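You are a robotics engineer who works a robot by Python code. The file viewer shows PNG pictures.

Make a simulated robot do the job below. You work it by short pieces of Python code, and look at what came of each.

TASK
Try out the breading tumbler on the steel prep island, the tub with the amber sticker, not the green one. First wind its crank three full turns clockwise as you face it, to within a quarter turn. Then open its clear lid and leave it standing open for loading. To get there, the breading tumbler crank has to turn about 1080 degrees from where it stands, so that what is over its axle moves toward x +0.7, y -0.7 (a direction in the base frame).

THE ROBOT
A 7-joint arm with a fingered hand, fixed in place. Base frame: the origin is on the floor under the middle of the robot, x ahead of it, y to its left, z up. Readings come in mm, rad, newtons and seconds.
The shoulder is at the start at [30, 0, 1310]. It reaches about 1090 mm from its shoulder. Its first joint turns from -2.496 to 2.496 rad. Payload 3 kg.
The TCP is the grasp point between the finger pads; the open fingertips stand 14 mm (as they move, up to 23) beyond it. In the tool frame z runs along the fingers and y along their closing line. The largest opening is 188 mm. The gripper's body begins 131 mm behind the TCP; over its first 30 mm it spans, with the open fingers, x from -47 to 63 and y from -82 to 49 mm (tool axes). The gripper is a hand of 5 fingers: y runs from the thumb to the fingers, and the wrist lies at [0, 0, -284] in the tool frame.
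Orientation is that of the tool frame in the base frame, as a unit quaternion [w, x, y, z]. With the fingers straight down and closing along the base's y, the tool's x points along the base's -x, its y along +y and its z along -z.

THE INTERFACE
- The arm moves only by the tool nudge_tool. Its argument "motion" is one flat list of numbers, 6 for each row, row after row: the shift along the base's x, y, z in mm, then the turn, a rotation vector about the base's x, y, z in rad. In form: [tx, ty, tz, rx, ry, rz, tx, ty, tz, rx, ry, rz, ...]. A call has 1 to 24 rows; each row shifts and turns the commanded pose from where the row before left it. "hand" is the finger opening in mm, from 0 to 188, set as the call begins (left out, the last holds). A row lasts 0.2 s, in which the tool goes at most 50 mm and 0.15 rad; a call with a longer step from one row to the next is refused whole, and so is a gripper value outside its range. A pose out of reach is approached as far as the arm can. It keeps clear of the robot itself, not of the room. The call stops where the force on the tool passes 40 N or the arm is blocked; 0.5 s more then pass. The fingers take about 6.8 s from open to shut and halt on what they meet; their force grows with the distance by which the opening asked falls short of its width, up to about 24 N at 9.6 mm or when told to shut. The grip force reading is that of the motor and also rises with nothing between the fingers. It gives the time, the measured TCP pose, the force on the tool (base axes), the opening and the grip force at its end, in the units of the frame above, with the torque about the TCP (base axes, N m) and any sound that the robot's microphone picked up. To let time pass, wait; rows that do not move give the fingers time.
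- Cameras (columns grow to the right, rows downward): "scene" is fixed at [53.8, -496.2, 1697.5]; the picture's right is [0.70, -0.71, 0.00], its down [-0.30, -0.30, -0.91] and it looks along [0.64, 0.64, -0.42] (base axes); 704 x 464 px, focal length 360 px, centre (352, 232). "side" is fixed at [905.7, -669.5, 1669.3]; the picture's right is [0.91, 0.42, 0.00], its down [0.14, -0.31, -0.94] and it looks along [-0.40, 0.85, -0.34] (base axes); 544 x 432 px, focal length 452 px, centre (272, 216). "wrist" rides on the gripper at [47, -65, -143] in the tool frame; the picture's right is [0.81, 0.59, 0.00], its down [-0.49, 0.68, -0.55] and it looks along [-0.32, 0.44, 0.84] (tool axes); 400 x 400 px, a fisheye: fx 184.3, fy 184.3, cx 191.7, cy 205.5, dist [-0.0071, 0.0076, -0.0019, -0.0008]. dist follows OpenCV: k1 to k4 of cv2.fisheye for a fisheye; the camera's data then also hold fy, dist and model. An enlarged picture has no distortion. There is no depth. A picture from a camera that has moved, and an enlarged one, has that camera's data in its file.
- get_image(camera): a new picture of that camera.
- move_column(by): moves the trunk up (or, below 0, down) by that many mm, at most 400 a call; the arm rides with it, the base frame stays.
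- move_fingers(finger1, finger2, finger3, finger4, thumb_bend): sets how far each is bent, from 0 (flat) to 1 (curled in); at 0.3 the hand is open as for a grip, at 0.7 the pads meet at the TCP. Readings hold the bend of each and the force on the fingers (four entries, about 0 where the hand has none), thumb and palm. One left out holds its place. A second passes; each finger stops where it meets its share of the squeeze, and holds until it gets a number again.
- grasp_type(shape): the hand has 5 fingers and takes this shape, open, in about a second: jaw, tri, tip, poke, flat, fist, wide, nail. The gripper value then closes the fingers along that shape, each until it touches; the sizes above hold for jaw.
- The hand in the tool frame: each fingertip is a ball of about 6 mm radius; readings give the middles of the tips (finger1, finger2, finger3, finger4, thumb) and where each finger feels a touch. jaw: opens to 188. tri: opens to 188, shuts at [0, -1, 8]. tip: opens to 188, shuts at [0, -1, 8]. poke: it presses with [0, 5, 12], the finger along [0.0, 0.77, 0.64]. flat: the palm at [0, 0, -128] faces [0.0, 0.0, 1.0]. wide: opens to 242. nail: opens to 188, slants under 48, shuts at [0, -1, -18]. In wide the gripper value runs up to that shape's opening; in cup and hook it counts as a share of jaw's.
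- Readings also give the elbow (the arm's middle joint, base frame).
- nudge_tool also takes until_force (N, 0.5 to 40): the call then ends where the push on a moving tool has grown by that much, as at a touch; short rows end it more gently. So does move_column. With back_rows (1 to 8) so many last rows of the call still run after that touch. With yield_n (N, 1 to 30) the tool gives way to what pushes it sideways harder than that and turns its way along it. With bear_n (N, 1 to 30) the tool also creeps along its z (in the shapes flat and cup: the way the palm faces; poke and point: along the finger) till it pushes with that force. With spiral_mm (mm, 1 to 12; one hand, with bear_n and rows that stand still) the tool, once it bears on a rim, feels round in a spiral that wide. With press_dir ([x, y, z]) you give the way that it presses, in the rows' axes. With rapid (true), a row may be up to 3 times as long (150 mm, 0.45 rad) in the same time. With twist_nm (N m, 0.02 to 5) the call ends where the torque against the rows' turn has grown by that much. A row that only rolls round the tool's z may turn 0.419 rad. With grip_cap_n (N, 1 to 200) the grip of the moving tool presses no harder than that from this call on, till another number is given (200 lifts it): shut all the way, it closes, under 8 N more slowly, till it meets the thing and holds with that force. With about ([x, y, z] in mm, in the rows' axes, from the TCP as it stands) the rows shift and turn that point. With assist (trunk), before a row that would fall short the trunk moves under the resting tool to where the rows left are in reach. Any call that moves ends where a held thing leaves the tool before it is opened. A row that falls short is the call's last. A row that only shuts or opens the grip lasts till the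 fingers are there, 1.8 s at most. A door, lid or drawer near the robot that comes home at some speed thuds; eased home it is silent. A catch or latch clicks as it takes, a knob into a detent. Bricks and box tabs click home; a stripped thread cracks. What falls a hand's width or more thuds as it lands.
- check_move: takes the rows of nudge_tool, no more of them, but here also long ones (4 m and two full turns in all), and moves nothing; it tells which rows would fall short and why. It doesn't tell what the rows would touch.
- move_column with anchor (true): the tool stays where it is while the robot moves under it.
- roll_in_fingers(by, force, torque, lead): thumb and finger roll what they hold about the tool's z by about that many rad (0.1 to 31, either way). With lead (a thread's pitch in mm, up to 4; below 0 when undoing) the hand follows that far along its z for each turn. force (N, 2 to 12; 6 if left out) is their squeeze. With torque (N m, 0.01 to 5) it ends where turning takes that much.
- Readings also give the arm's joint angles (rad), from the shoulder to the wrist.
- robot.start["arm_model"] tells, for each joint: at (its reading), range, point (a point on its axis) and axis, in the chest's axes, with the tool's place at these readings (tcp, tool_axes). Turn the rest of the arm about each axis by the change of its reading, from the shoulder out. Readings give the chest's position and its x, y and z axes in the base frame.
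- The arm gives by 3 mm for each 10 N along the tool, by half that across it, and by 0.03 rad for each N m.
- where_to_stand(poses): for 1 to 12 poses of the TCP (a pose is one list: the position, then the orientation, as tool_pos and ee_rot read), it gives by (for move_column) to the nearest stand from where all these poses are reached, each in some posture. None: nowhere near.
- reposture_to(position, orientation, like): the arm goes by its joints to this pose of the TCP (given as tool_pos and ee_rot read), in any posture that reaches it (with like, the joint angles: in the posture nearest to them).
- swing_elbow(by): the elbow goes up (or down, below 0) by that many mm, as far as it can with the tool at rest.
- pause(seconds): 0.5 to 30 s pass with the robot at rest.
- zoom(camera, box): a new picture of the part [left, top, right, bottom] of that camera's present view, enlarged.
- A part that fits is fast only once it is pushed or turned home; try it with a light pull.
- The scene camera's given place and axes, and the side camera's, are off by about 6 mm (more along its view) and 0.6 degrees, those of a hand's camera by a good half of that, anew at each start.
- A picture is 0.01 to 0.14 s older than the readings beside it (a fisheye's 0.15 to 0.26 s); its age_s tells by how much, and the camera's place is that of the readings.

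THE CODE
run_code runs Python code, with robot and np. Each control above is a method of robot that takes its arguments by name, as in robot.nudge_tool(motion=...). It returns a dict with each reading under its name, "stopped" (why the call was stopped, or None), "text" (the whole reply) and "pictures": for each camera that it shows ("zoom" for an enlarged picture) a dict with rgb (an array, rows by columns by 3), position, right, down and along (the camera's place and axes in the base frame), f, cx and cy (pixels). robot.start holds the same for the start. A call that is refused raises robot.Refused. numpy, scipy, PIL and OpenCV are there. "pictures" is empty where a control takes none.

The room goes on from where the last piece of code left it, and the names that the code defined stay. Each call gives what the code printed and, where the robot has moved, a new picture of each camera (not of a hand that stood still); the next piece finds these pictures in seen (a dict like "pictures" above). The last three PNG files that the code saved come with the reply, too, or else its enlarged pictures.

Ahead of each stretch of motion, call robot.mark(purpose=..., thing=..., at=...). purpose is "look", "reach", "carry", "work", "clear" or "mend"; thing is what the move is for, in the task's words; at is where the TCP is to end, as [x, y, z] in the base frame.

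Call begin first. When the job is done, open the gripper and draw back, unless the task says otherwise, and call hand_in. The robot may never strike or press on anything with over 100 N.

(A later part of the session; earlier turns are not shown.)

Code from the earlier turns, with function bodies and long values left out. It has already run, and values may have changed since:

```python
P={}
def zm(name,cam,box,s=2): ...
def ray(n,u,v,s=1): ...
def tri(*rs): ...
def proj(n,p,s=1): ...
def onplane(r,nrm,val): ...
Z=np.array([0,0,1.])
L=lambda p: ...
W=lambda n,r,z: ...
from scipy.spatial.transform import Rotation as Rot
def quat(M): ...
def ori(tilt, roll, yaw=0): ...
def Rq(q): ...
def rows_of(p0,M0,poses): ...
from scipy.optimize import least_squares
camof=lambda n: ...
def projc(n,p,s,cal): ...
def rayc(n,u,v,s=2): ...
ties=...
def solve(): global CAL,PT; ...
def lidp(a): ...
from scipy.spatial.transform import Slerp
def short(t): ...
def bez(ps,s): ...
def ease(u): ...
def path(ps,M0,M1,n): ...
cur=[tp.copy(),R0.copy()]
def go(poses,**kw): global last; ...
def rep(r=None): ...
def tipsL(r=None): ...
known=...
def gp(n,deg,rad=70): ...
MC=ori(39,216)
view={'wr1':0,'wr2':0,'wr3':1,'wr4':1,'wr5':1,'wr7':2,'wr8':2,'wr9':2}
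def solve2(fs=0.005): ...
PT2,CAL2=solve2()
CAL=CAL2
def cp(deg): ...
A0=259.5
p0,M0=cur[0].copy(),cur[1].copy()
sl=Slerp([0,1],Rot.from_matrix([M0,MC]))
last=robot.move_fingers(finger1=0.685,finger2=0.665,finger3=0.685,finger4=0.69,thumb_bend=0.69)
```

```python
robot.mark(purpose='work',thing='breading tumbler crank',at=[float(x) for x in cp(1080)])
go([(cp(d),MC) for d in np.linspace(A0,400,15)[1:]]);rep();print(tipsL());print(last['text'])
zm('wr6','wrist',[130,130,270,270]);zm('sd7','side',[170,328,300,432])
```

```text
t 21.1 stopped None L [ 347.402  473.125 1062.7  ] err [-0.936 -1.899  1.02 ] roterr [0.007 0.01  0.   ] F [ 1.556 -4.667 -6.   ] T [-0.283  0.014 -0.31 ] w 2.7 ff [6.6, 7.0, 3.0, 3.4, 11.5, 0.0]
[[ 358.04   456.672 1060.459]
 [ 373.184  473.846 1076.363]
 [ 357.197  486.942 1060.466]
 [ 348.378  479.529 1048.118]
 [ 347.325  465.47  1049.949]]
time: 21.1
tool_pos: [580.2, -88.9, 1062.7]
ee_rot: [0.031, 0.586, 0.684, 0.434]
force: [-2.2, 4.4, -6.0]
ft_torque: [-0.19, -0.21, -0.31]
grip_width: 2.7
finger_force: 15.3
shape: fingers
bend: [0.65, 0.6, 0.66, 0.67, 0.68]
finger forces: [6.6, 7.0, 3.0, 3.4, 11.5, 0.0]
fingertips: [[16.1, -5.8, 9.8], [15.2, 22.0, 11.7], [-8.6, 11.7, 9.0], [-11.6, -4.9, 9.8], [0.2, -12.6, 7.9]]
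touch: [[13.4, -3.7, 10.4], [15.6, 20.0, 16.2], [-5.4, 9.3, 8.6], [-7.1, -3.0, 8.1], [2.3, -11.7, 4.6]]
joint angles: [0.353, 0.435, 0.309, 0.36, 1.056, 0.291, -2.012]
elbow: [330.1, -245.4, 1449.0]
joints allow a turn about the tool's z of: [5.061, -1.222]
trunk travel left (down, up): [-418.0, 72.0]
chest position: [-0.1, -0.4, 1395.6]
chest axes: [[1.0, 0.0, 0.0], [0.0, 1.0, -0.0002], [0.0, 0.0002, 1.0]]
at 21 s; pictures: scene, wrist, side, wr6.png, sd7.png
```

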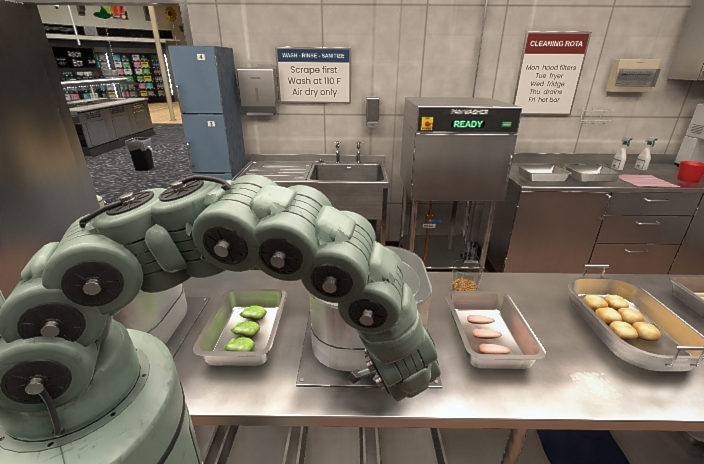

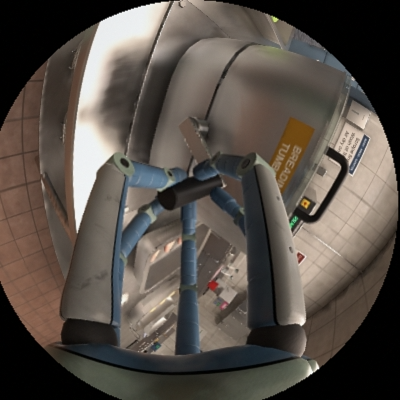

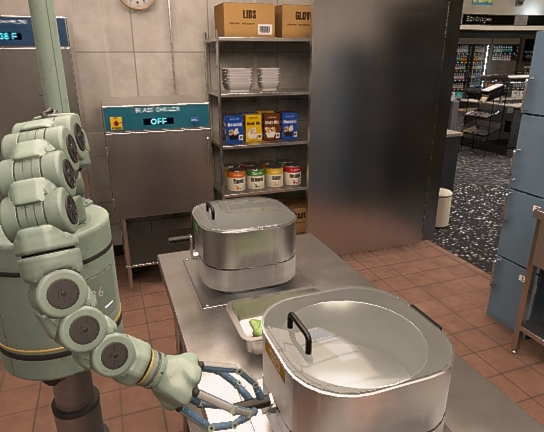

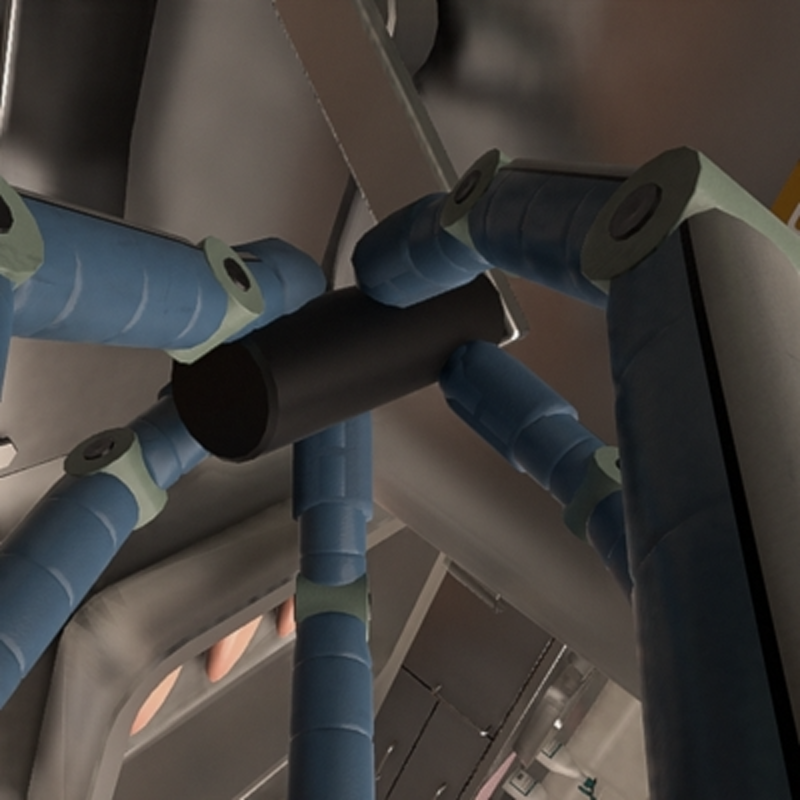

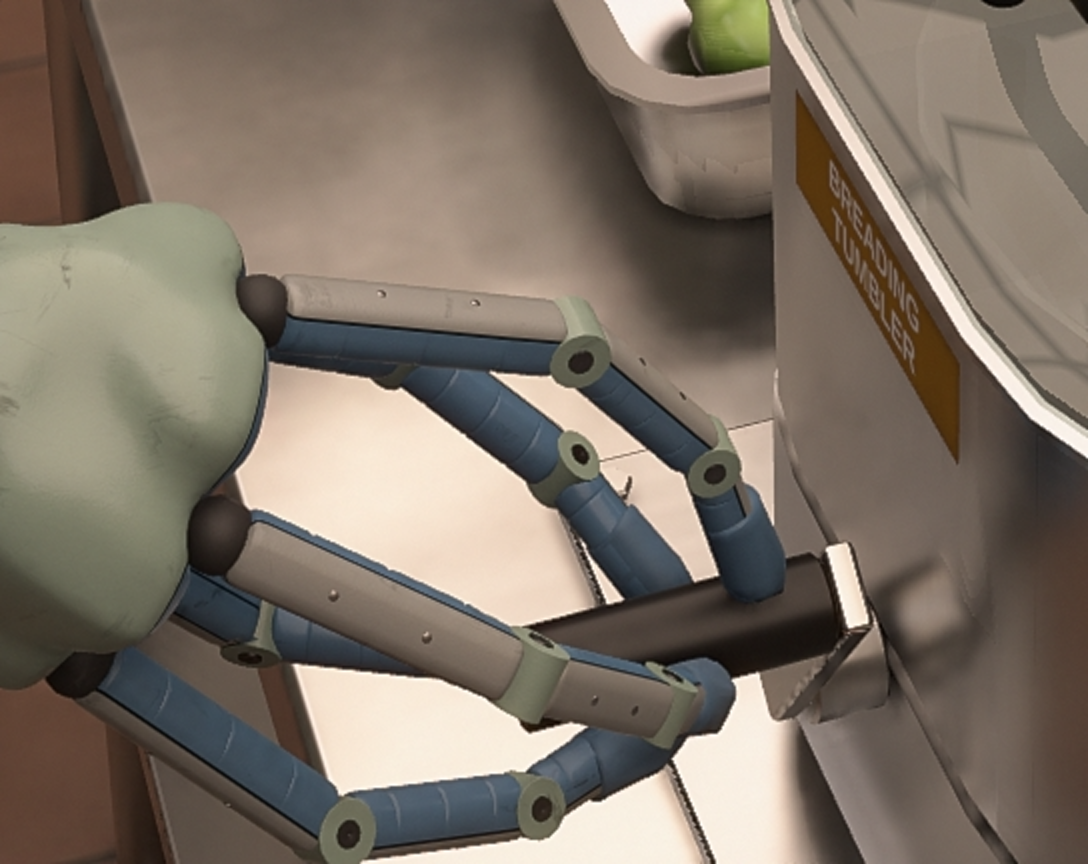

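```python
last=robot.move_fingers(finger1=0.672,finger3=0.672,finger4=0.672,thumb_bend=0.664);rep();print(last['bend'],last['fingertips'])
def rho():return np.round([np.hypot(f[0],f[1]) for f in last['fingertips']],1)
print(rho())
if not last['stopped']:
    go([(cp(d),MC) for d in np.linspace(400,490,10)[1:]]);rep();print(tipsL());print(rho(),last['bend'])
zm('wr6','wrist',[130,130,270,270])
```

```text
t 22.4 stopped None L [ 345.351  476.59  1063.6  ] err [-2.986  1.566  1.92 ] roterr [-0.002  0.004 -0.004] F [-1.414  0.424  1.9  ] T [-0.014  0.028 -0.02 ] w 4.4 ff [4.2, 1.2, 2.5, 3.9, 2.5, 0.0]
[0.65, 0.63, 0.66, 0.65, 0.67] [[16.1, -5.8, 9.8], [12.6, 18.3, 11.1], [-9.4, 12.3, 9.9], [-16.8, -5.3, 9.1], [0.0, -16.8, 8.9]]
[17.1 22.2 15.5 17.6 16.8]
t 24.8 stopped None L [346.977 484.863 965.7  ] err [-1.36   1.359  0.948] roterr [-0.     0.005 -0.005] F [ 0.849  2.121 -0.6  ] T [ 0.     0.071 -0.02 ] w 4.6 ff [1.6, 3.0, 2.6, 2.0, 0.0, 0.1]
[[356.189 469.847 964.945]
 [370.781 485.008 977.632]
 [355.896 500.115 964.604]
 [344.914 494.676 950.405]
 [344.782 474.766 949.48 ]]
[15.9 24.2 15.9 16.4 17.3] [0.66, 0.62, 0.66, 0.65, 0.66]
at 25 s; pictures: scene, wrist, side, wr6.png
```

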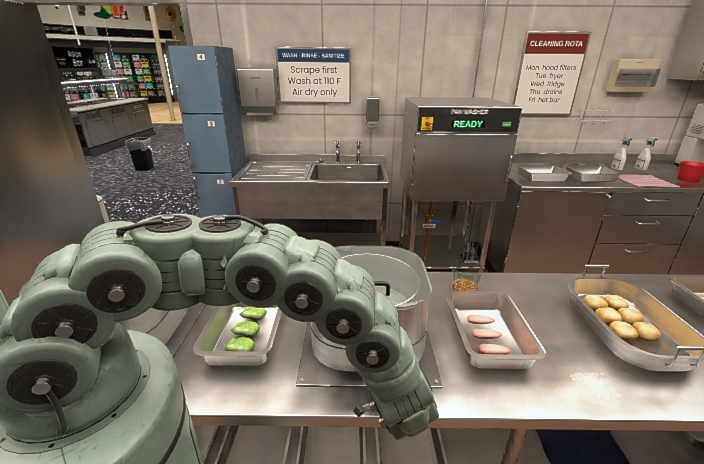

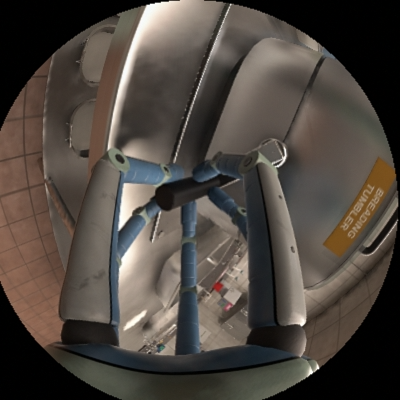

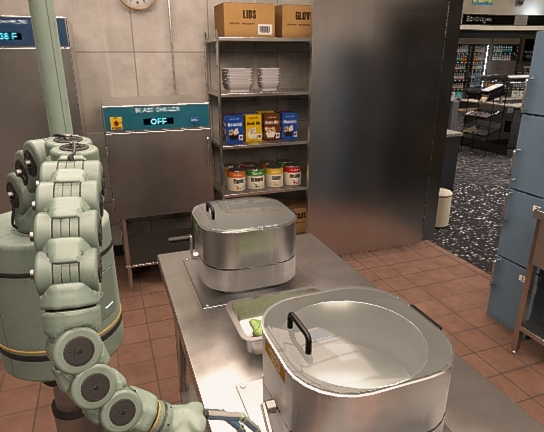

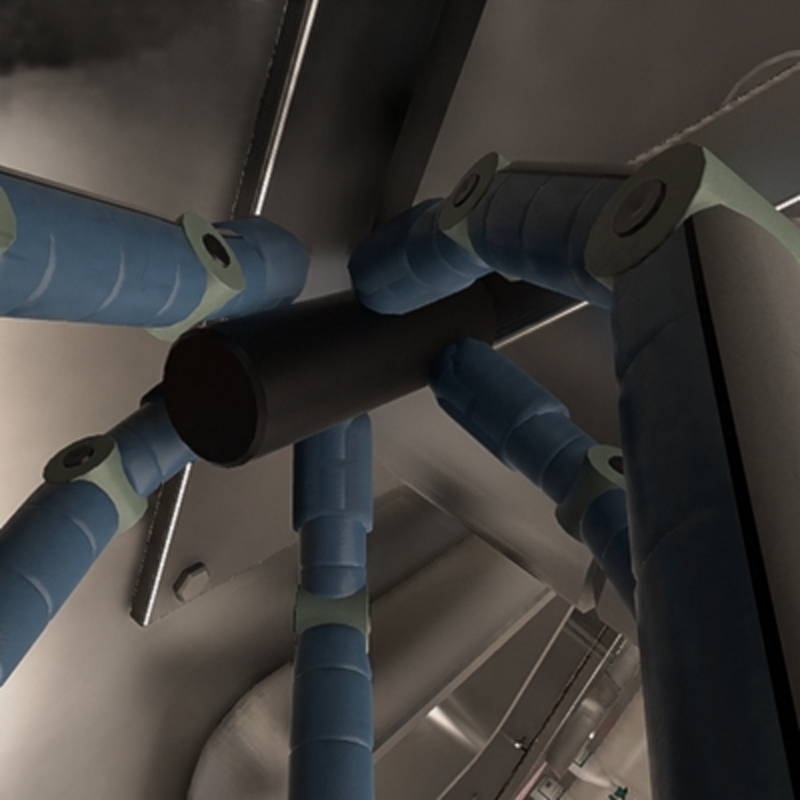

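```python
go([(cp(d),MC) for d in np.linspace(490,720,25)[1:]]);rep();print(tipsL());print(rho(),last['bend'],last['joint angles'],last['elbow'])
zm('wr6','wrist',[130,130,270,270])
```

```text
t 30.2 stopped None L [ 347.614  430.911 1083.8  ] err [-0.723  0.111  6.024] roterr [ 0.003  0.011 -0.   ] F [ 4.031 -2.051  4.3  ] T [ 0.071  0.311 -0.11 ] w 6.9 ff [7.6, 8.1, 0.1, 3.1, 8.5, 0.0]
[[ 356.759  415.85  1083.143]
 [ 368.257  430.7   1090.052]
 [ 356.235  443.544 1082.413]
 [ 344.742  441.243 1068.232]
 [ 343.321  417.885 1064.886]]
[15.9 17.7 13.3 17.4 21.8] [0.66, 0.64, 0.67, 0.65, 0.65] [0.433, 0.391, 0.281, 0.436, 1.176, 0.25, -2.213] [306.8, -246.7, 1471.4]
at 30 s; pictures: scene, wrist, side, wr6.png
```

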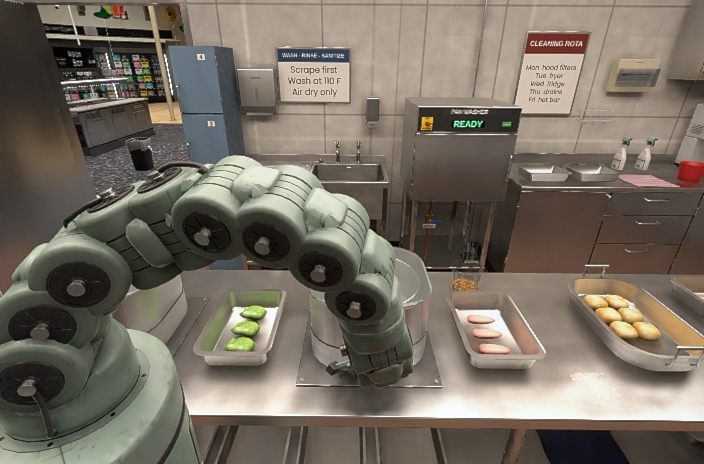

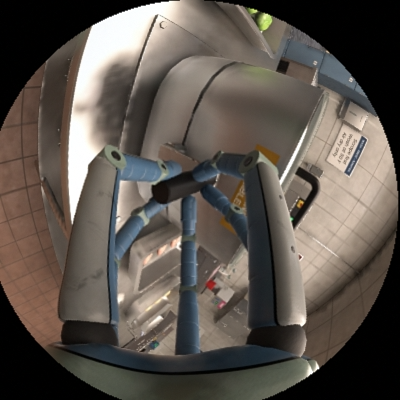

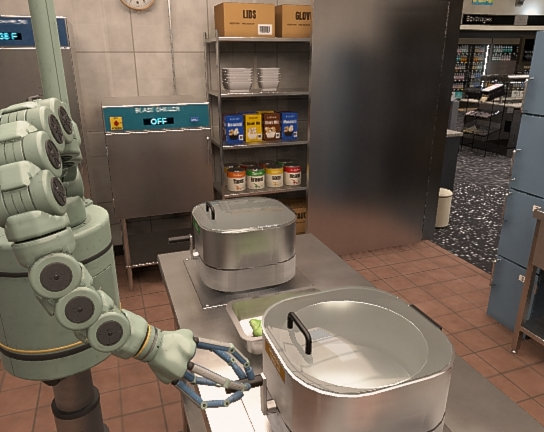

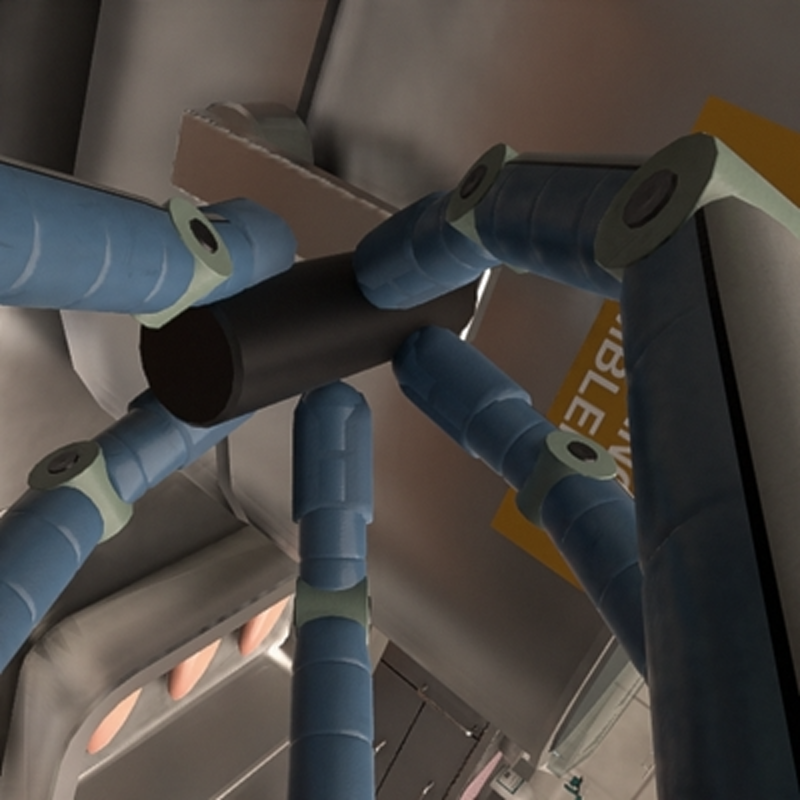

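```python
go([(cp(d),MC) for d in np.linspace(720,850,14)[1:]]);rep();print(tipsL());print(rho(),last['bend'])
ok=(not last['stopped']) and max(rho()[[0,2,3,4]])<21 and rho()[1]<29 and sum(last['finger forces'])>2 and np.linalg.norm(last['force'])<10
if ok:
    go([(cp(d),MC) for d in np.linspace(850,1082,25)[1:]]);rep();print(tipsL());print(rho(),last['bend'],last['joint angles'],last['elbow'])
print(ok)
zm('wr6','wrist',[130,130,270,270]);zm('sd7','side',[170,328,300,432])
```

```text
t 33.9 stopped None L [347.26  483.873 967.4  ] err [-1.077  0.369  2.648] roterr [ 0.001  0.006 -0.007] F [-0.566  1.98   1.6  ] T [ 0.106  0.191 -0.14 ] w 4.0 ff [2.2, 5.2, 5.5, 4.0, 6.8, 0.0]
[[355.952 470.581 966.638]
 [368.503 484.065 975.08 ]
 [356.421 498.883 966.485]
 [342.199 495.601 950.748]
 [344.92  473.512 950.937]]
[14.2 19.3 15.8 20.  17.7] [0.67, 0.64, 0.66, 0.64, 0.66]
t 38.8 stopped stopped in row 23: the force on the tool passed its limit at 42 N (the readings are from after the stop); the commanded pose is now the measured one L [ 348.321  383.11  1079.6  ] err [0. 0. 0.] roterr [0. 0. 0.] F [ 0.212 -0.495 -0.3  ] T [-0.042 -0.014 -0.04 ] w 0.1 ff [0.0, 0.0, 0.0, 0.0, 0.0, 0.0]
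[[ 356.969  370.285 1078.228]
 [ 366.463  382.412 1082.172]
 [ 356.192  394.947 1078.316]
 [ 340.414  391.711 1071.726]
 [ 349.925  380.18  1074.086]]
[13.3 13.3 12.7 14.   4.3] [0.67, 0.66, 0.67, 0.68, 0.69] [0.489, 0.382, 0.237, 0.482, 1.312, 0.239, -2.37] [304.8, -243.2, 1474.9]
True
at 39 s; hardest force stop 42 N; pictures: scene, wrist, side, wr6.png, sd7.png
```

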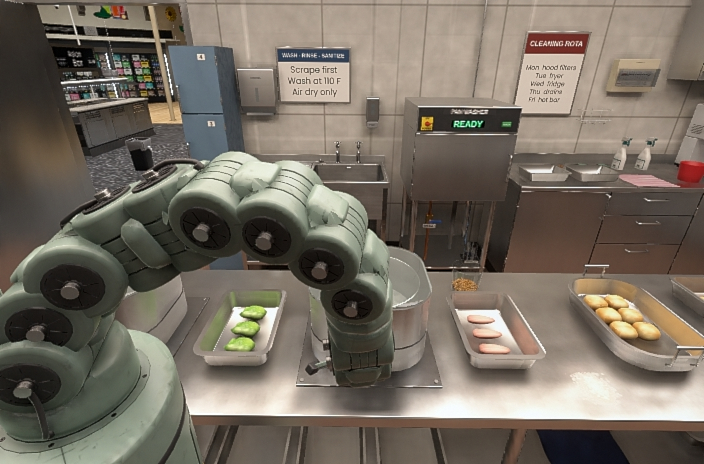

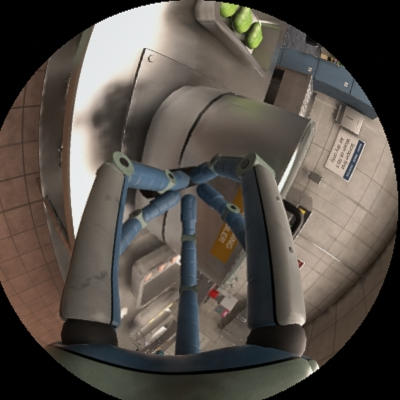

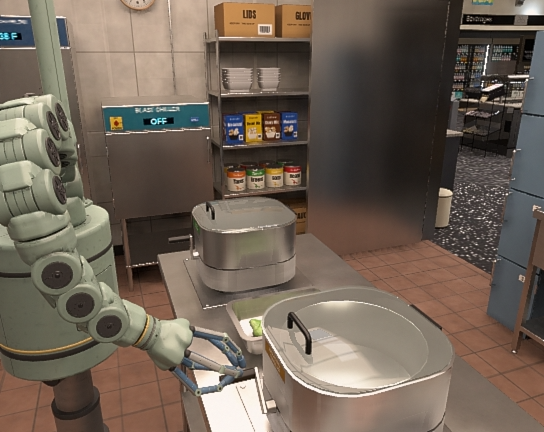

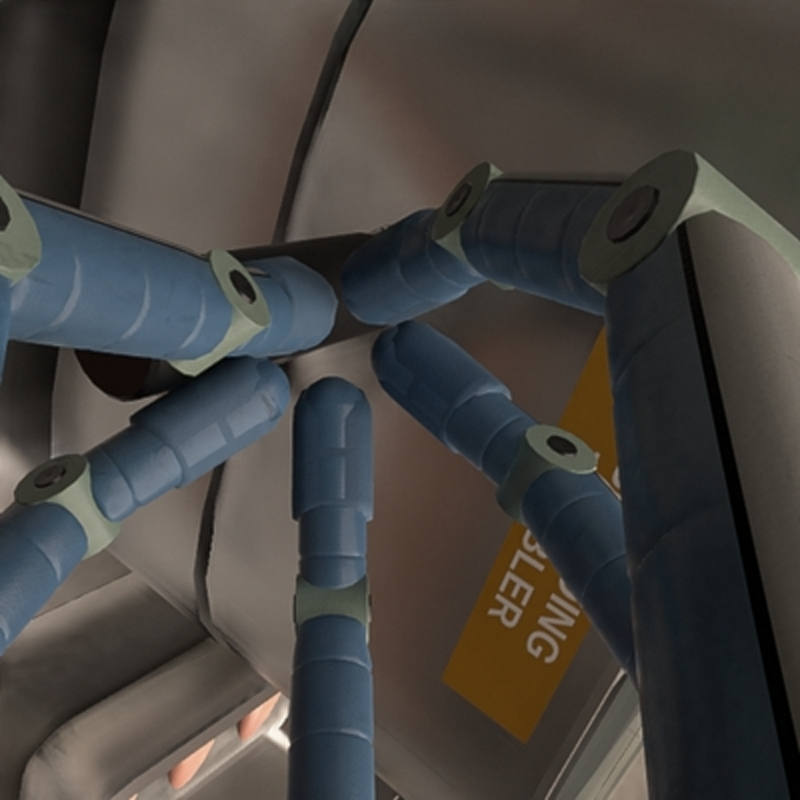

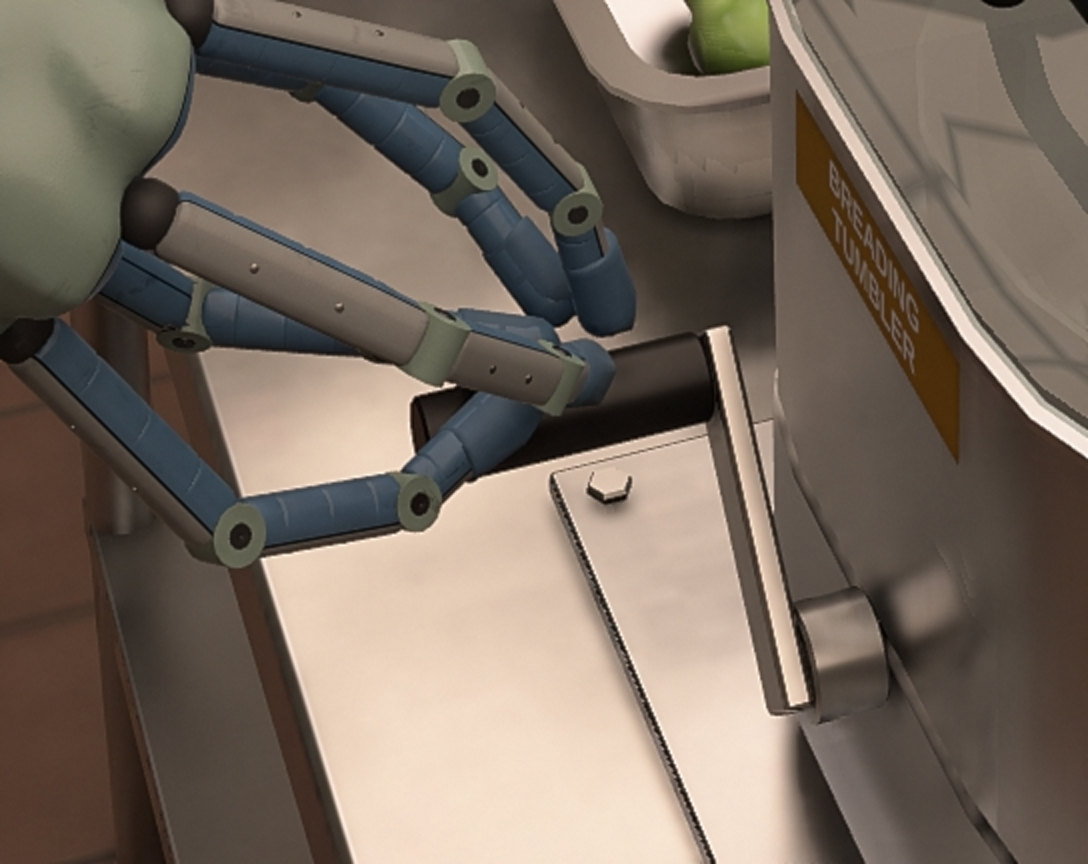

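```python
print(last['text'])
for d in (300,305,310,315,320):print(d,projc('sd7',gp(320.7,d,69),2,CAL),projc('sd7',gp(392,d,69),2,CAL),projc('wr6',gp(320.7,d,69),2,CAL),projc('wr6',gp(392,d,69),2,CAL))
zm('wr7','wrist',[130,140,220,230]);zm('sd8','side',[208,355,283,415])
for d in (300,305,310,315,320):print(d,projc('sd8',gp(320.7,d,69),2,CAL),projc('sd8',gp(392,d,69),2,CAL),projc('wr7',gp(320.7,d,69),2,CAL),projc('wr7',gp(392,d,69),2,CAL))
```

```text
time: 38.8
tool_pos: [517.2, -24.6, 1079.6]
ee_rot: [0.013, 0.585, 0.685, 0.434]
force: [-0.2, 0.5, -0.3]
ft_torque: [-0.04, -0.02, -0.04]
grip_width: 0.1
finger_force: 0.0
shape: fingers
bend: [0.67, 0.66, 0.67, 0.68, 0.69]
finger forces: [0.0, 0.0, 0.0, 0.0, 0.0, 0.0]
fingertips: [[12.6, -4.1, 8.1], [8.2, 10.5, 12.6], [-7.3, 10.4, 6.5], [-13.5, -3.7, -1.6], [0.2, -4.3, 4.8]]
joint angles: [0.489, 0.382, 0.237, 0.482, 1.312, 0.239, -2.37]
elbow: [304.8, -243.2, 1474.9]
joints allow a turn about the tool's z of: [5.411, -1.047]
trunk travel left (down, up): [-418.0, 72.0]
chest position: [-1.0, 2.1, 1393.8]
chest axes: [[1.0, -0.0001, 0.0006], [0.0001, 1.0, -0.0007], [-0.0006, 0.0007, 1.0]]
stops so far: 1, the hardest at 42 N
stopped in row 23: the force on the tool passed its limit at 42 N (the readings are from after the stop); the commanded pose is now the measured one
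300 [412.61 467.38] [690.105 399.797] [ 58.594 212.684] [332.32  192.382]
305 [414.959 458.884] [693.746 391.182] [ 76.1 245.6] [345.753 216.214]
310 [417.814 452.456] [697.976 384.562] [ 92.047 280.414] [357.592 241.439]
315 [421.161 448.172] [702.774 380.013] [106.198 316.63 ] [367.685 267.742]
320 [424.987 446.099] [708.118 377.601] [118.354 353.721] [375.907 294.792]
300 [164.683 420.792] [645.662 303.652] [ 84.204 226.701] [529.221 193.695]
305 [168.755 406.067] [651.973 288.72 ] [112.664 280.216] [551.06  232.441]
310 [173.702 394.925] [659.305 277.245] [138.59  336.816] [570.308 273.451]
315 [179.504 387.5  ] [667.622 269.36 ] [161.597 395.695] [586.716 316.214]
320 [186.135 383.906] [676.883 265.18 ] [181.361 455.996] [600.083 360.19 ]
at 39 s; pictures: wr7.png, sd8.png
```

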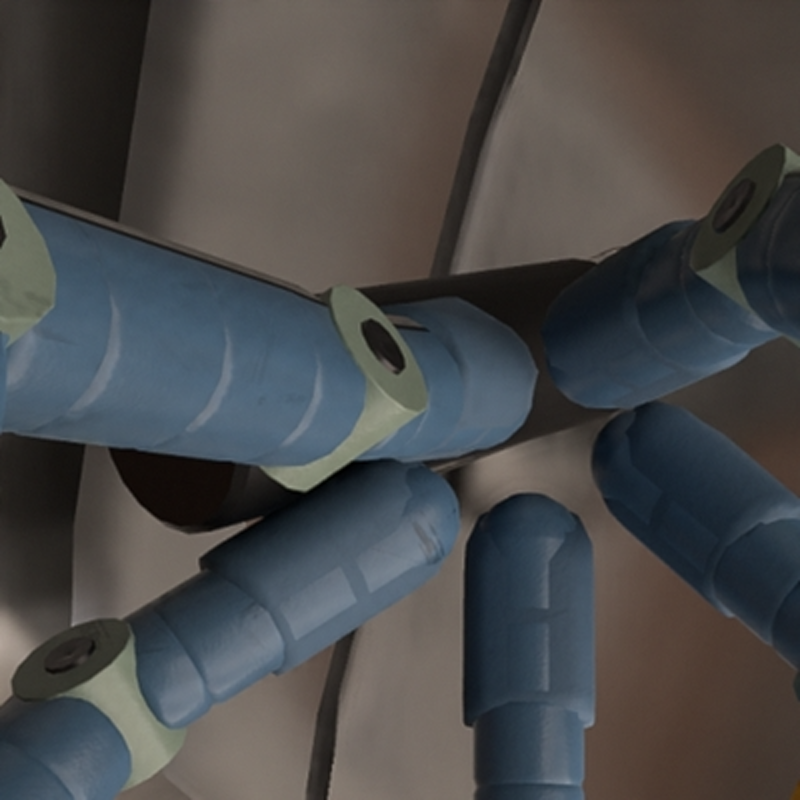

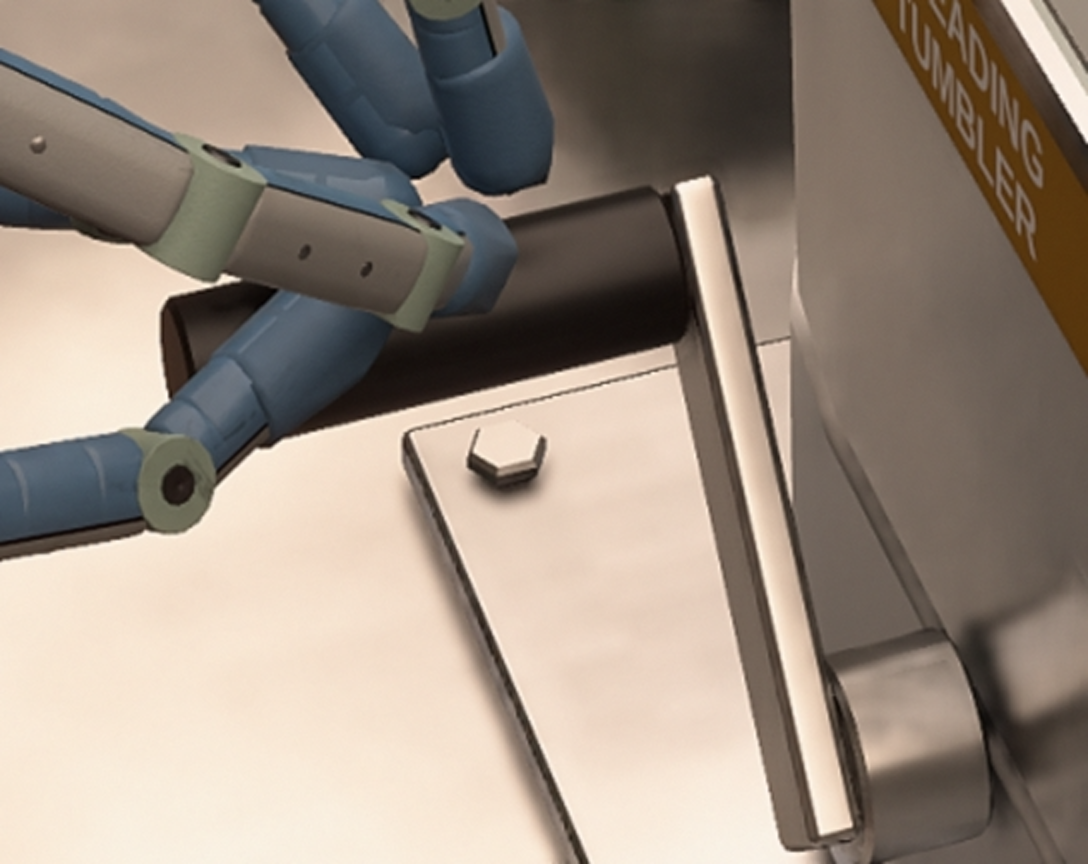

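```python
A1=1037.5
robot.mark(purpose='mend',thing='breading tumbler crank',at=[float(x) for x in cp(A1)])
p0,M0=cur[0].copy(),cur[1].copy();sl=Slerp([0,1],Rot.from_matrix([M0,MC]))
e=cp(A1);h0=(p0-e)[2]
zs=[h0+4,h0+7,h0+8,h0+8.5,h0+8,h0+7,h0+5,h0+1,h0*.7,h0*.4,h0*.15,0]
go([(np.r_[(p0+(e-p0)*min(1,(i+1)/7))[:2],e[2]+z],sl(min(1,(i+1)/7)).as_matrix()) for i,z in enumerate(zs)],hand=52);rep();print(tipsL(),last['shape'])
zm('wr6','wrist',[130,130,270,270])
```

```text
t 41.7 stopped None L [ 348.604  383.818 1060.   ] err [ 0.267 -0.502  0.299] roterr [0.001 0.004 0.002] F [0.566 0.849 0.   ] T [-0.014  0.028 -0.06 ] w 51.2 ff [0.1, 0.1, 0.1, 0.0, 0.0, 0.1]
[[ 360.834  353.302 1062.881]
 [ 374.914  384.241 1079.823]
 [ 360.348  414.348 1063.494]
 [ 337.596  402.736 1035.048]
 [ 338.658  366.04  1036.82 ]] jaw
at 42 s; pictures: scene, wrist, side, wr6.png
```

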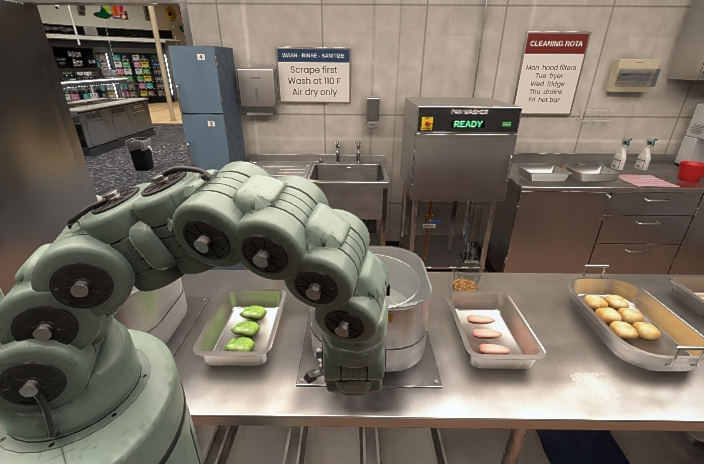

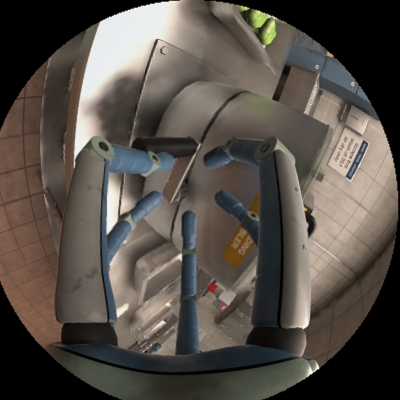

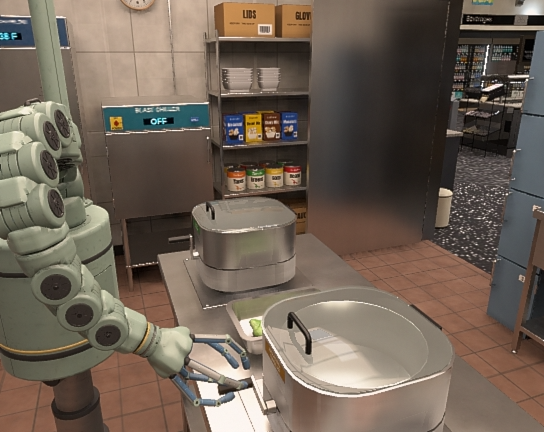

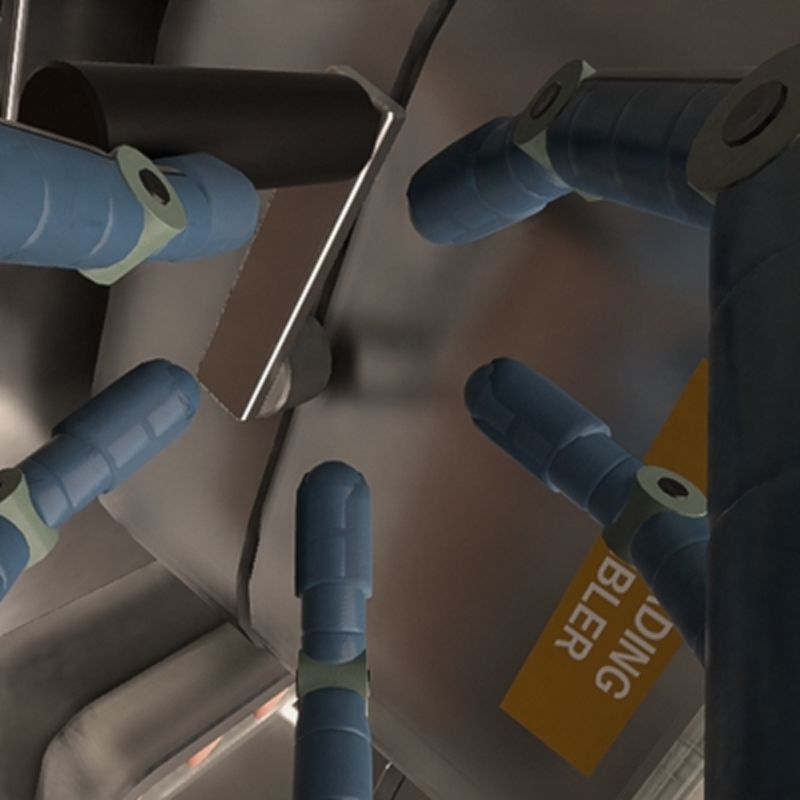

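```python
zm('wr7','wrist',[115,115,215,215]);zm('sd8','side',[208,365,283,425])
for d in (276,280,284,288):print(d,L(gp(350,d,69)),projc('sd8',gp(320.7,d,69),2,CAL),projc('sd8',gp(392,d,69),2,CAL),projc('wr7',gp(320.7,d,69),2,CAL),projc('wr7',gp(392,d,69),2,CAL))
```

```text
276 [ 350.     362.178 1014.212] [157.592 392.206] [630.228 274.361] [215.19  312.612] [601.985 309.368]
280 [ 350.     362.848 1018.982] [157.338 368.316] [631.062 250.778] [240.629 336.034] [623.469 326.275]
284 [ 350.     363.85  1023.693] [157.656 346.155] [632.595 228.85 ] [265.807 362.616] [644.325 345.372]
288 [ 350.     365.177 1028.322] [158.549 325.826] [634.826 208.678] [290.485 392.207] [664.372 366.553]
at 42 s; pictures: wr7.png, sd8.png
```

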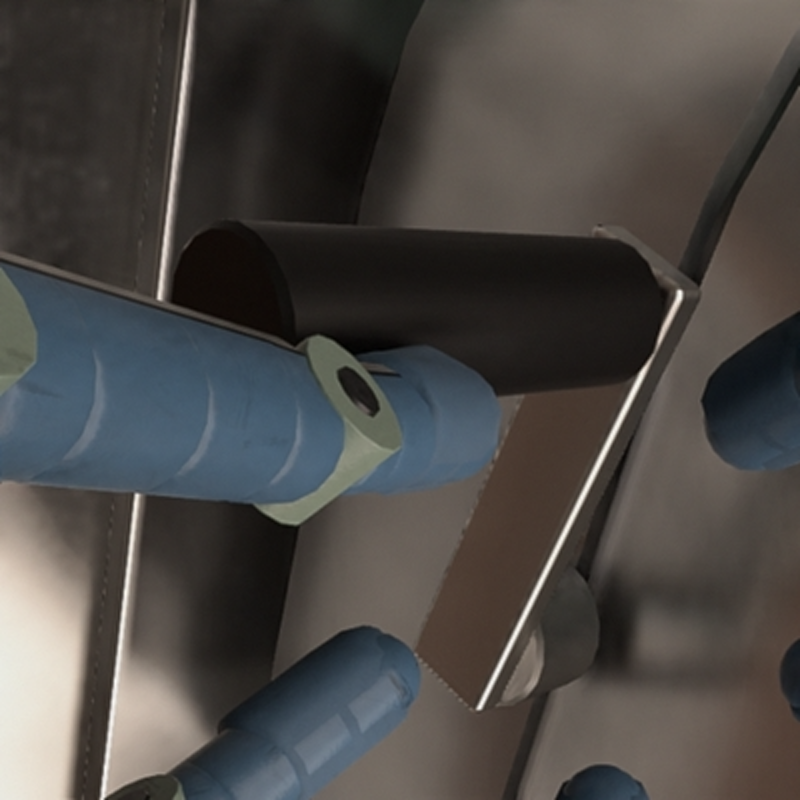

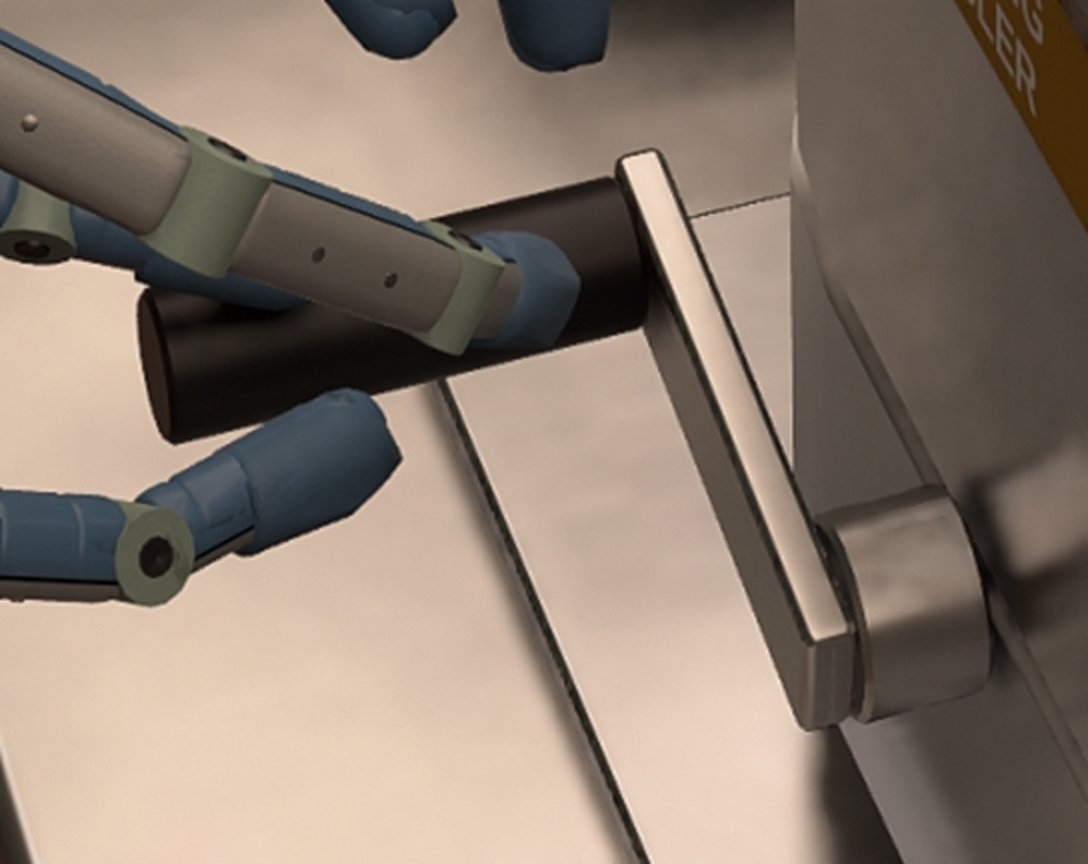

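```python
A1=1000
def cp(deg):return gp(353,deg,69.5)-Z*4.5-MC[:,2]*6
e=cp(A1)
robot.mark(purpose='mend',thing='breading tumbler crank',at=[float(x) for x in e])
l0=L(cur[0]);le=L(e)
wp=[(l0[1]-3,l0[2]+6),(l0[1]-9,l0[2]+9),(l0[1]-15,l0[2]+9),(le[1]+2,l0[2]+5),(le[1],l0[2]-2),(le[1],l0[2]-11),(le[1],l0[2]-21),(le[1],l0[2]-31),(le[1],le[2]+3),(le[1],le[2])]
go([(W(le[0],r_,z_),MC) for r_,z_ in wp],hand=64);rep();print(tipsL())
zm('wr6','wrist',[130,130,270,270]);zm('sd8','side',[208,365,283,425])
```

```text
t 44.0 stopped None L [ 350.018  362.322 1018.4  ] err [ 1.681 -0.034  0.056] roterr [-0.     0.004 -0.   ] F [-0.849 -0.707  0.   ] T [ 0.021  0.021 -0.01 ] w 64.0 ff [0.0, 0.1, 0.0, 0.0, 0.0, 0.1]
[[ 362.656  326.146 1022.938]
 [ 380.448  362.425 1043.01 ]
 [ 363.178  398.807 1023.132]
 [ 335.725  384.26   989.612]
 [ 336.79   339.25   989.167]]
at 44 s; pictures: scene, wrist, side, wr6.png, sd8.png
```

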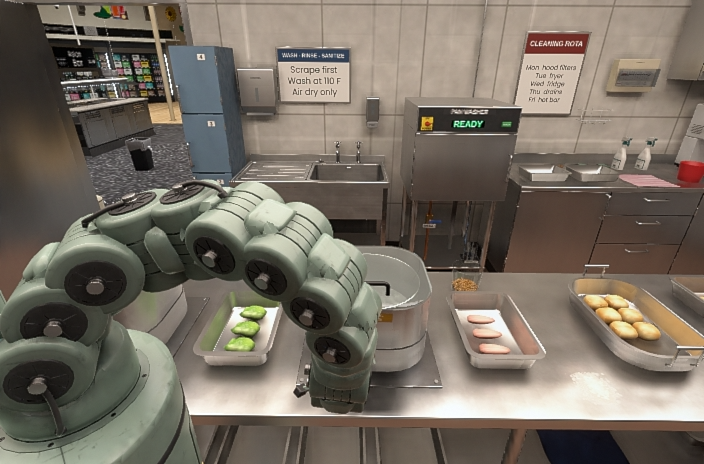

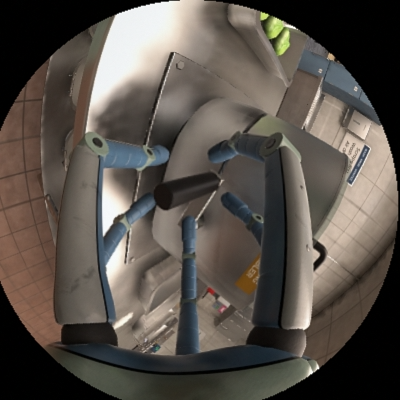

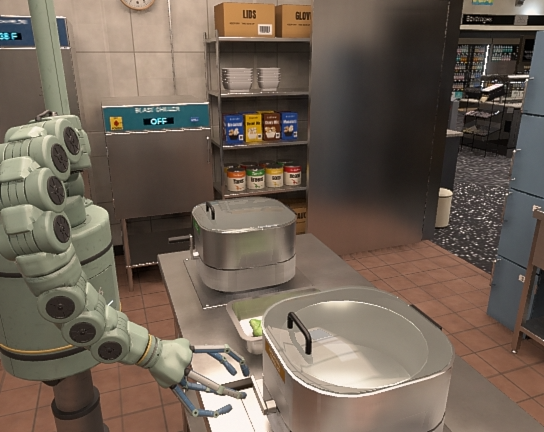

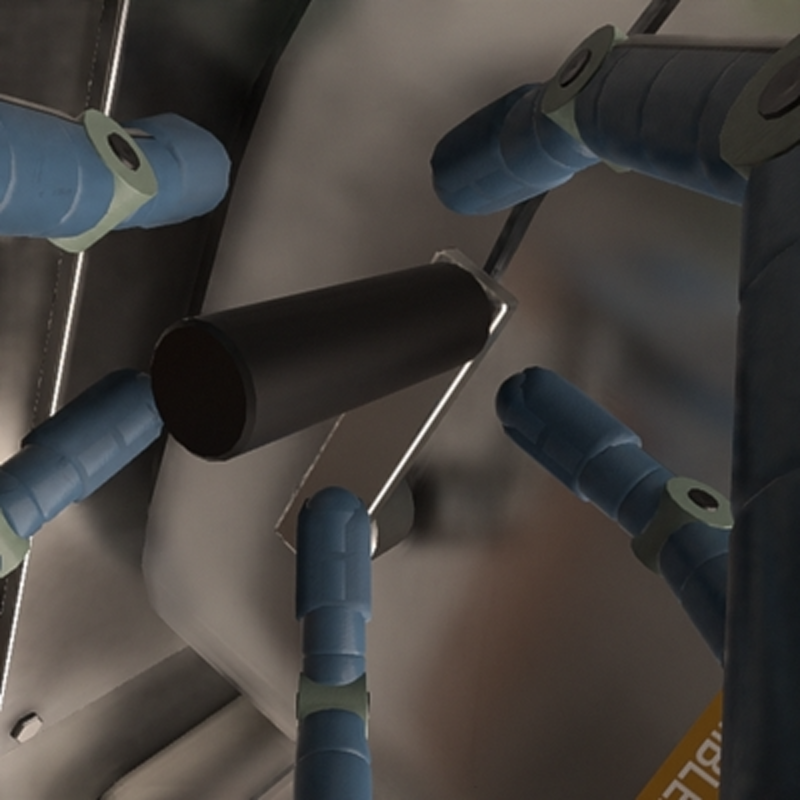

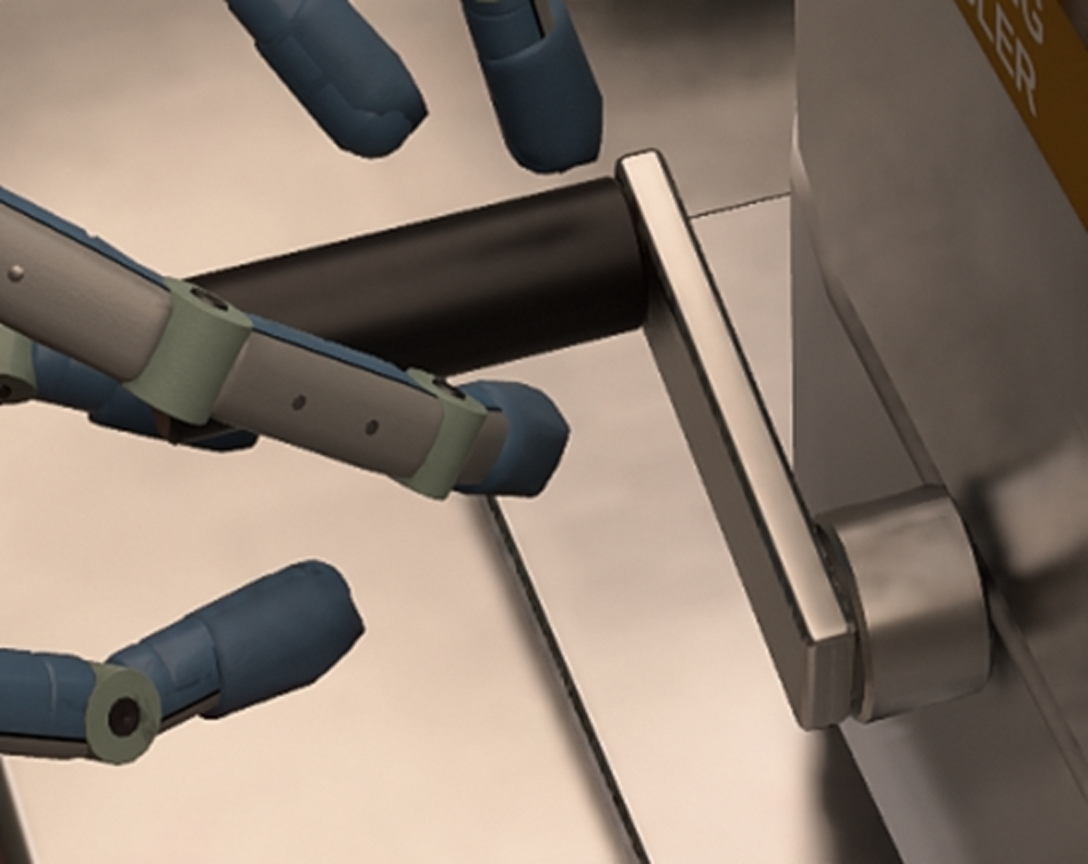

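```python
last=robot.move_fingers(finger1=0.655,finger2=0.605,finger3=0.655,finger4=0.678,thumb_bend=0.675);rep();print(tipsL(),rho())
if not last['stopped']:
    robot.mark(purpose='work',thing='breading tumbler crank',at=[float(x) for x in cp(1081)])
    go([(cp(d),MC) for d in [1005,1012,1021,1030,1039,1048,1057,1066,1074,1081]]);rep();print(tipsL(),rho())
zm('wr6','wrist',[130,130,270,270]);zm('sd9','side',[215,355,305,427])
```

```text
t 45.3 stopped None L [ 349.876  362.039 1017.7  ] err [ 1.539 -0.317 -0.644] roterr [-0.001  0.002  0.002] F [-1.131 -3.111 -2.1  ] T [-0.014  0.057 -0.02 ] w 3.2 ff [0.0, 0.0, 0.0, 0.0, 3.7, 0.0]
[[ 359.674  343.892 1016.809]
 [ 374.56   362.162 1036.186]
 [ 359.372  379.778 1017.022]
 [ 349.784  369.482 1004.039]
 [ 349.546  355.635 1006.152]] [18.9 29.9 18.6 13.  11.2]
t 47.9 stopped None L [ 348.533  431.83  1074.2  ] err [ 0.196 -0.183 -1.565] roterr [ 0.003  0.002 -0.002] F [-0.283  0.99  -2.1  ] T [ 0.028 -0.014 -0.04 ] w 1.5 ff [0.3, 0.0, 2.5, 0.4, 0.8, 0.1]
[[ 356.841  416.792 1073.514]
 [ 373.214  432.136 1092.686]
 [ 358.334  447.424 1073.442]
 [ 347.481  440.388 1059.835]
 [ 348.23   425.376 1062.679]] [15.7 29.9 16.6 14.6 11.2]
at 48 s; pictures: scene, wrist, side, wr6.png, sd9.png
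```

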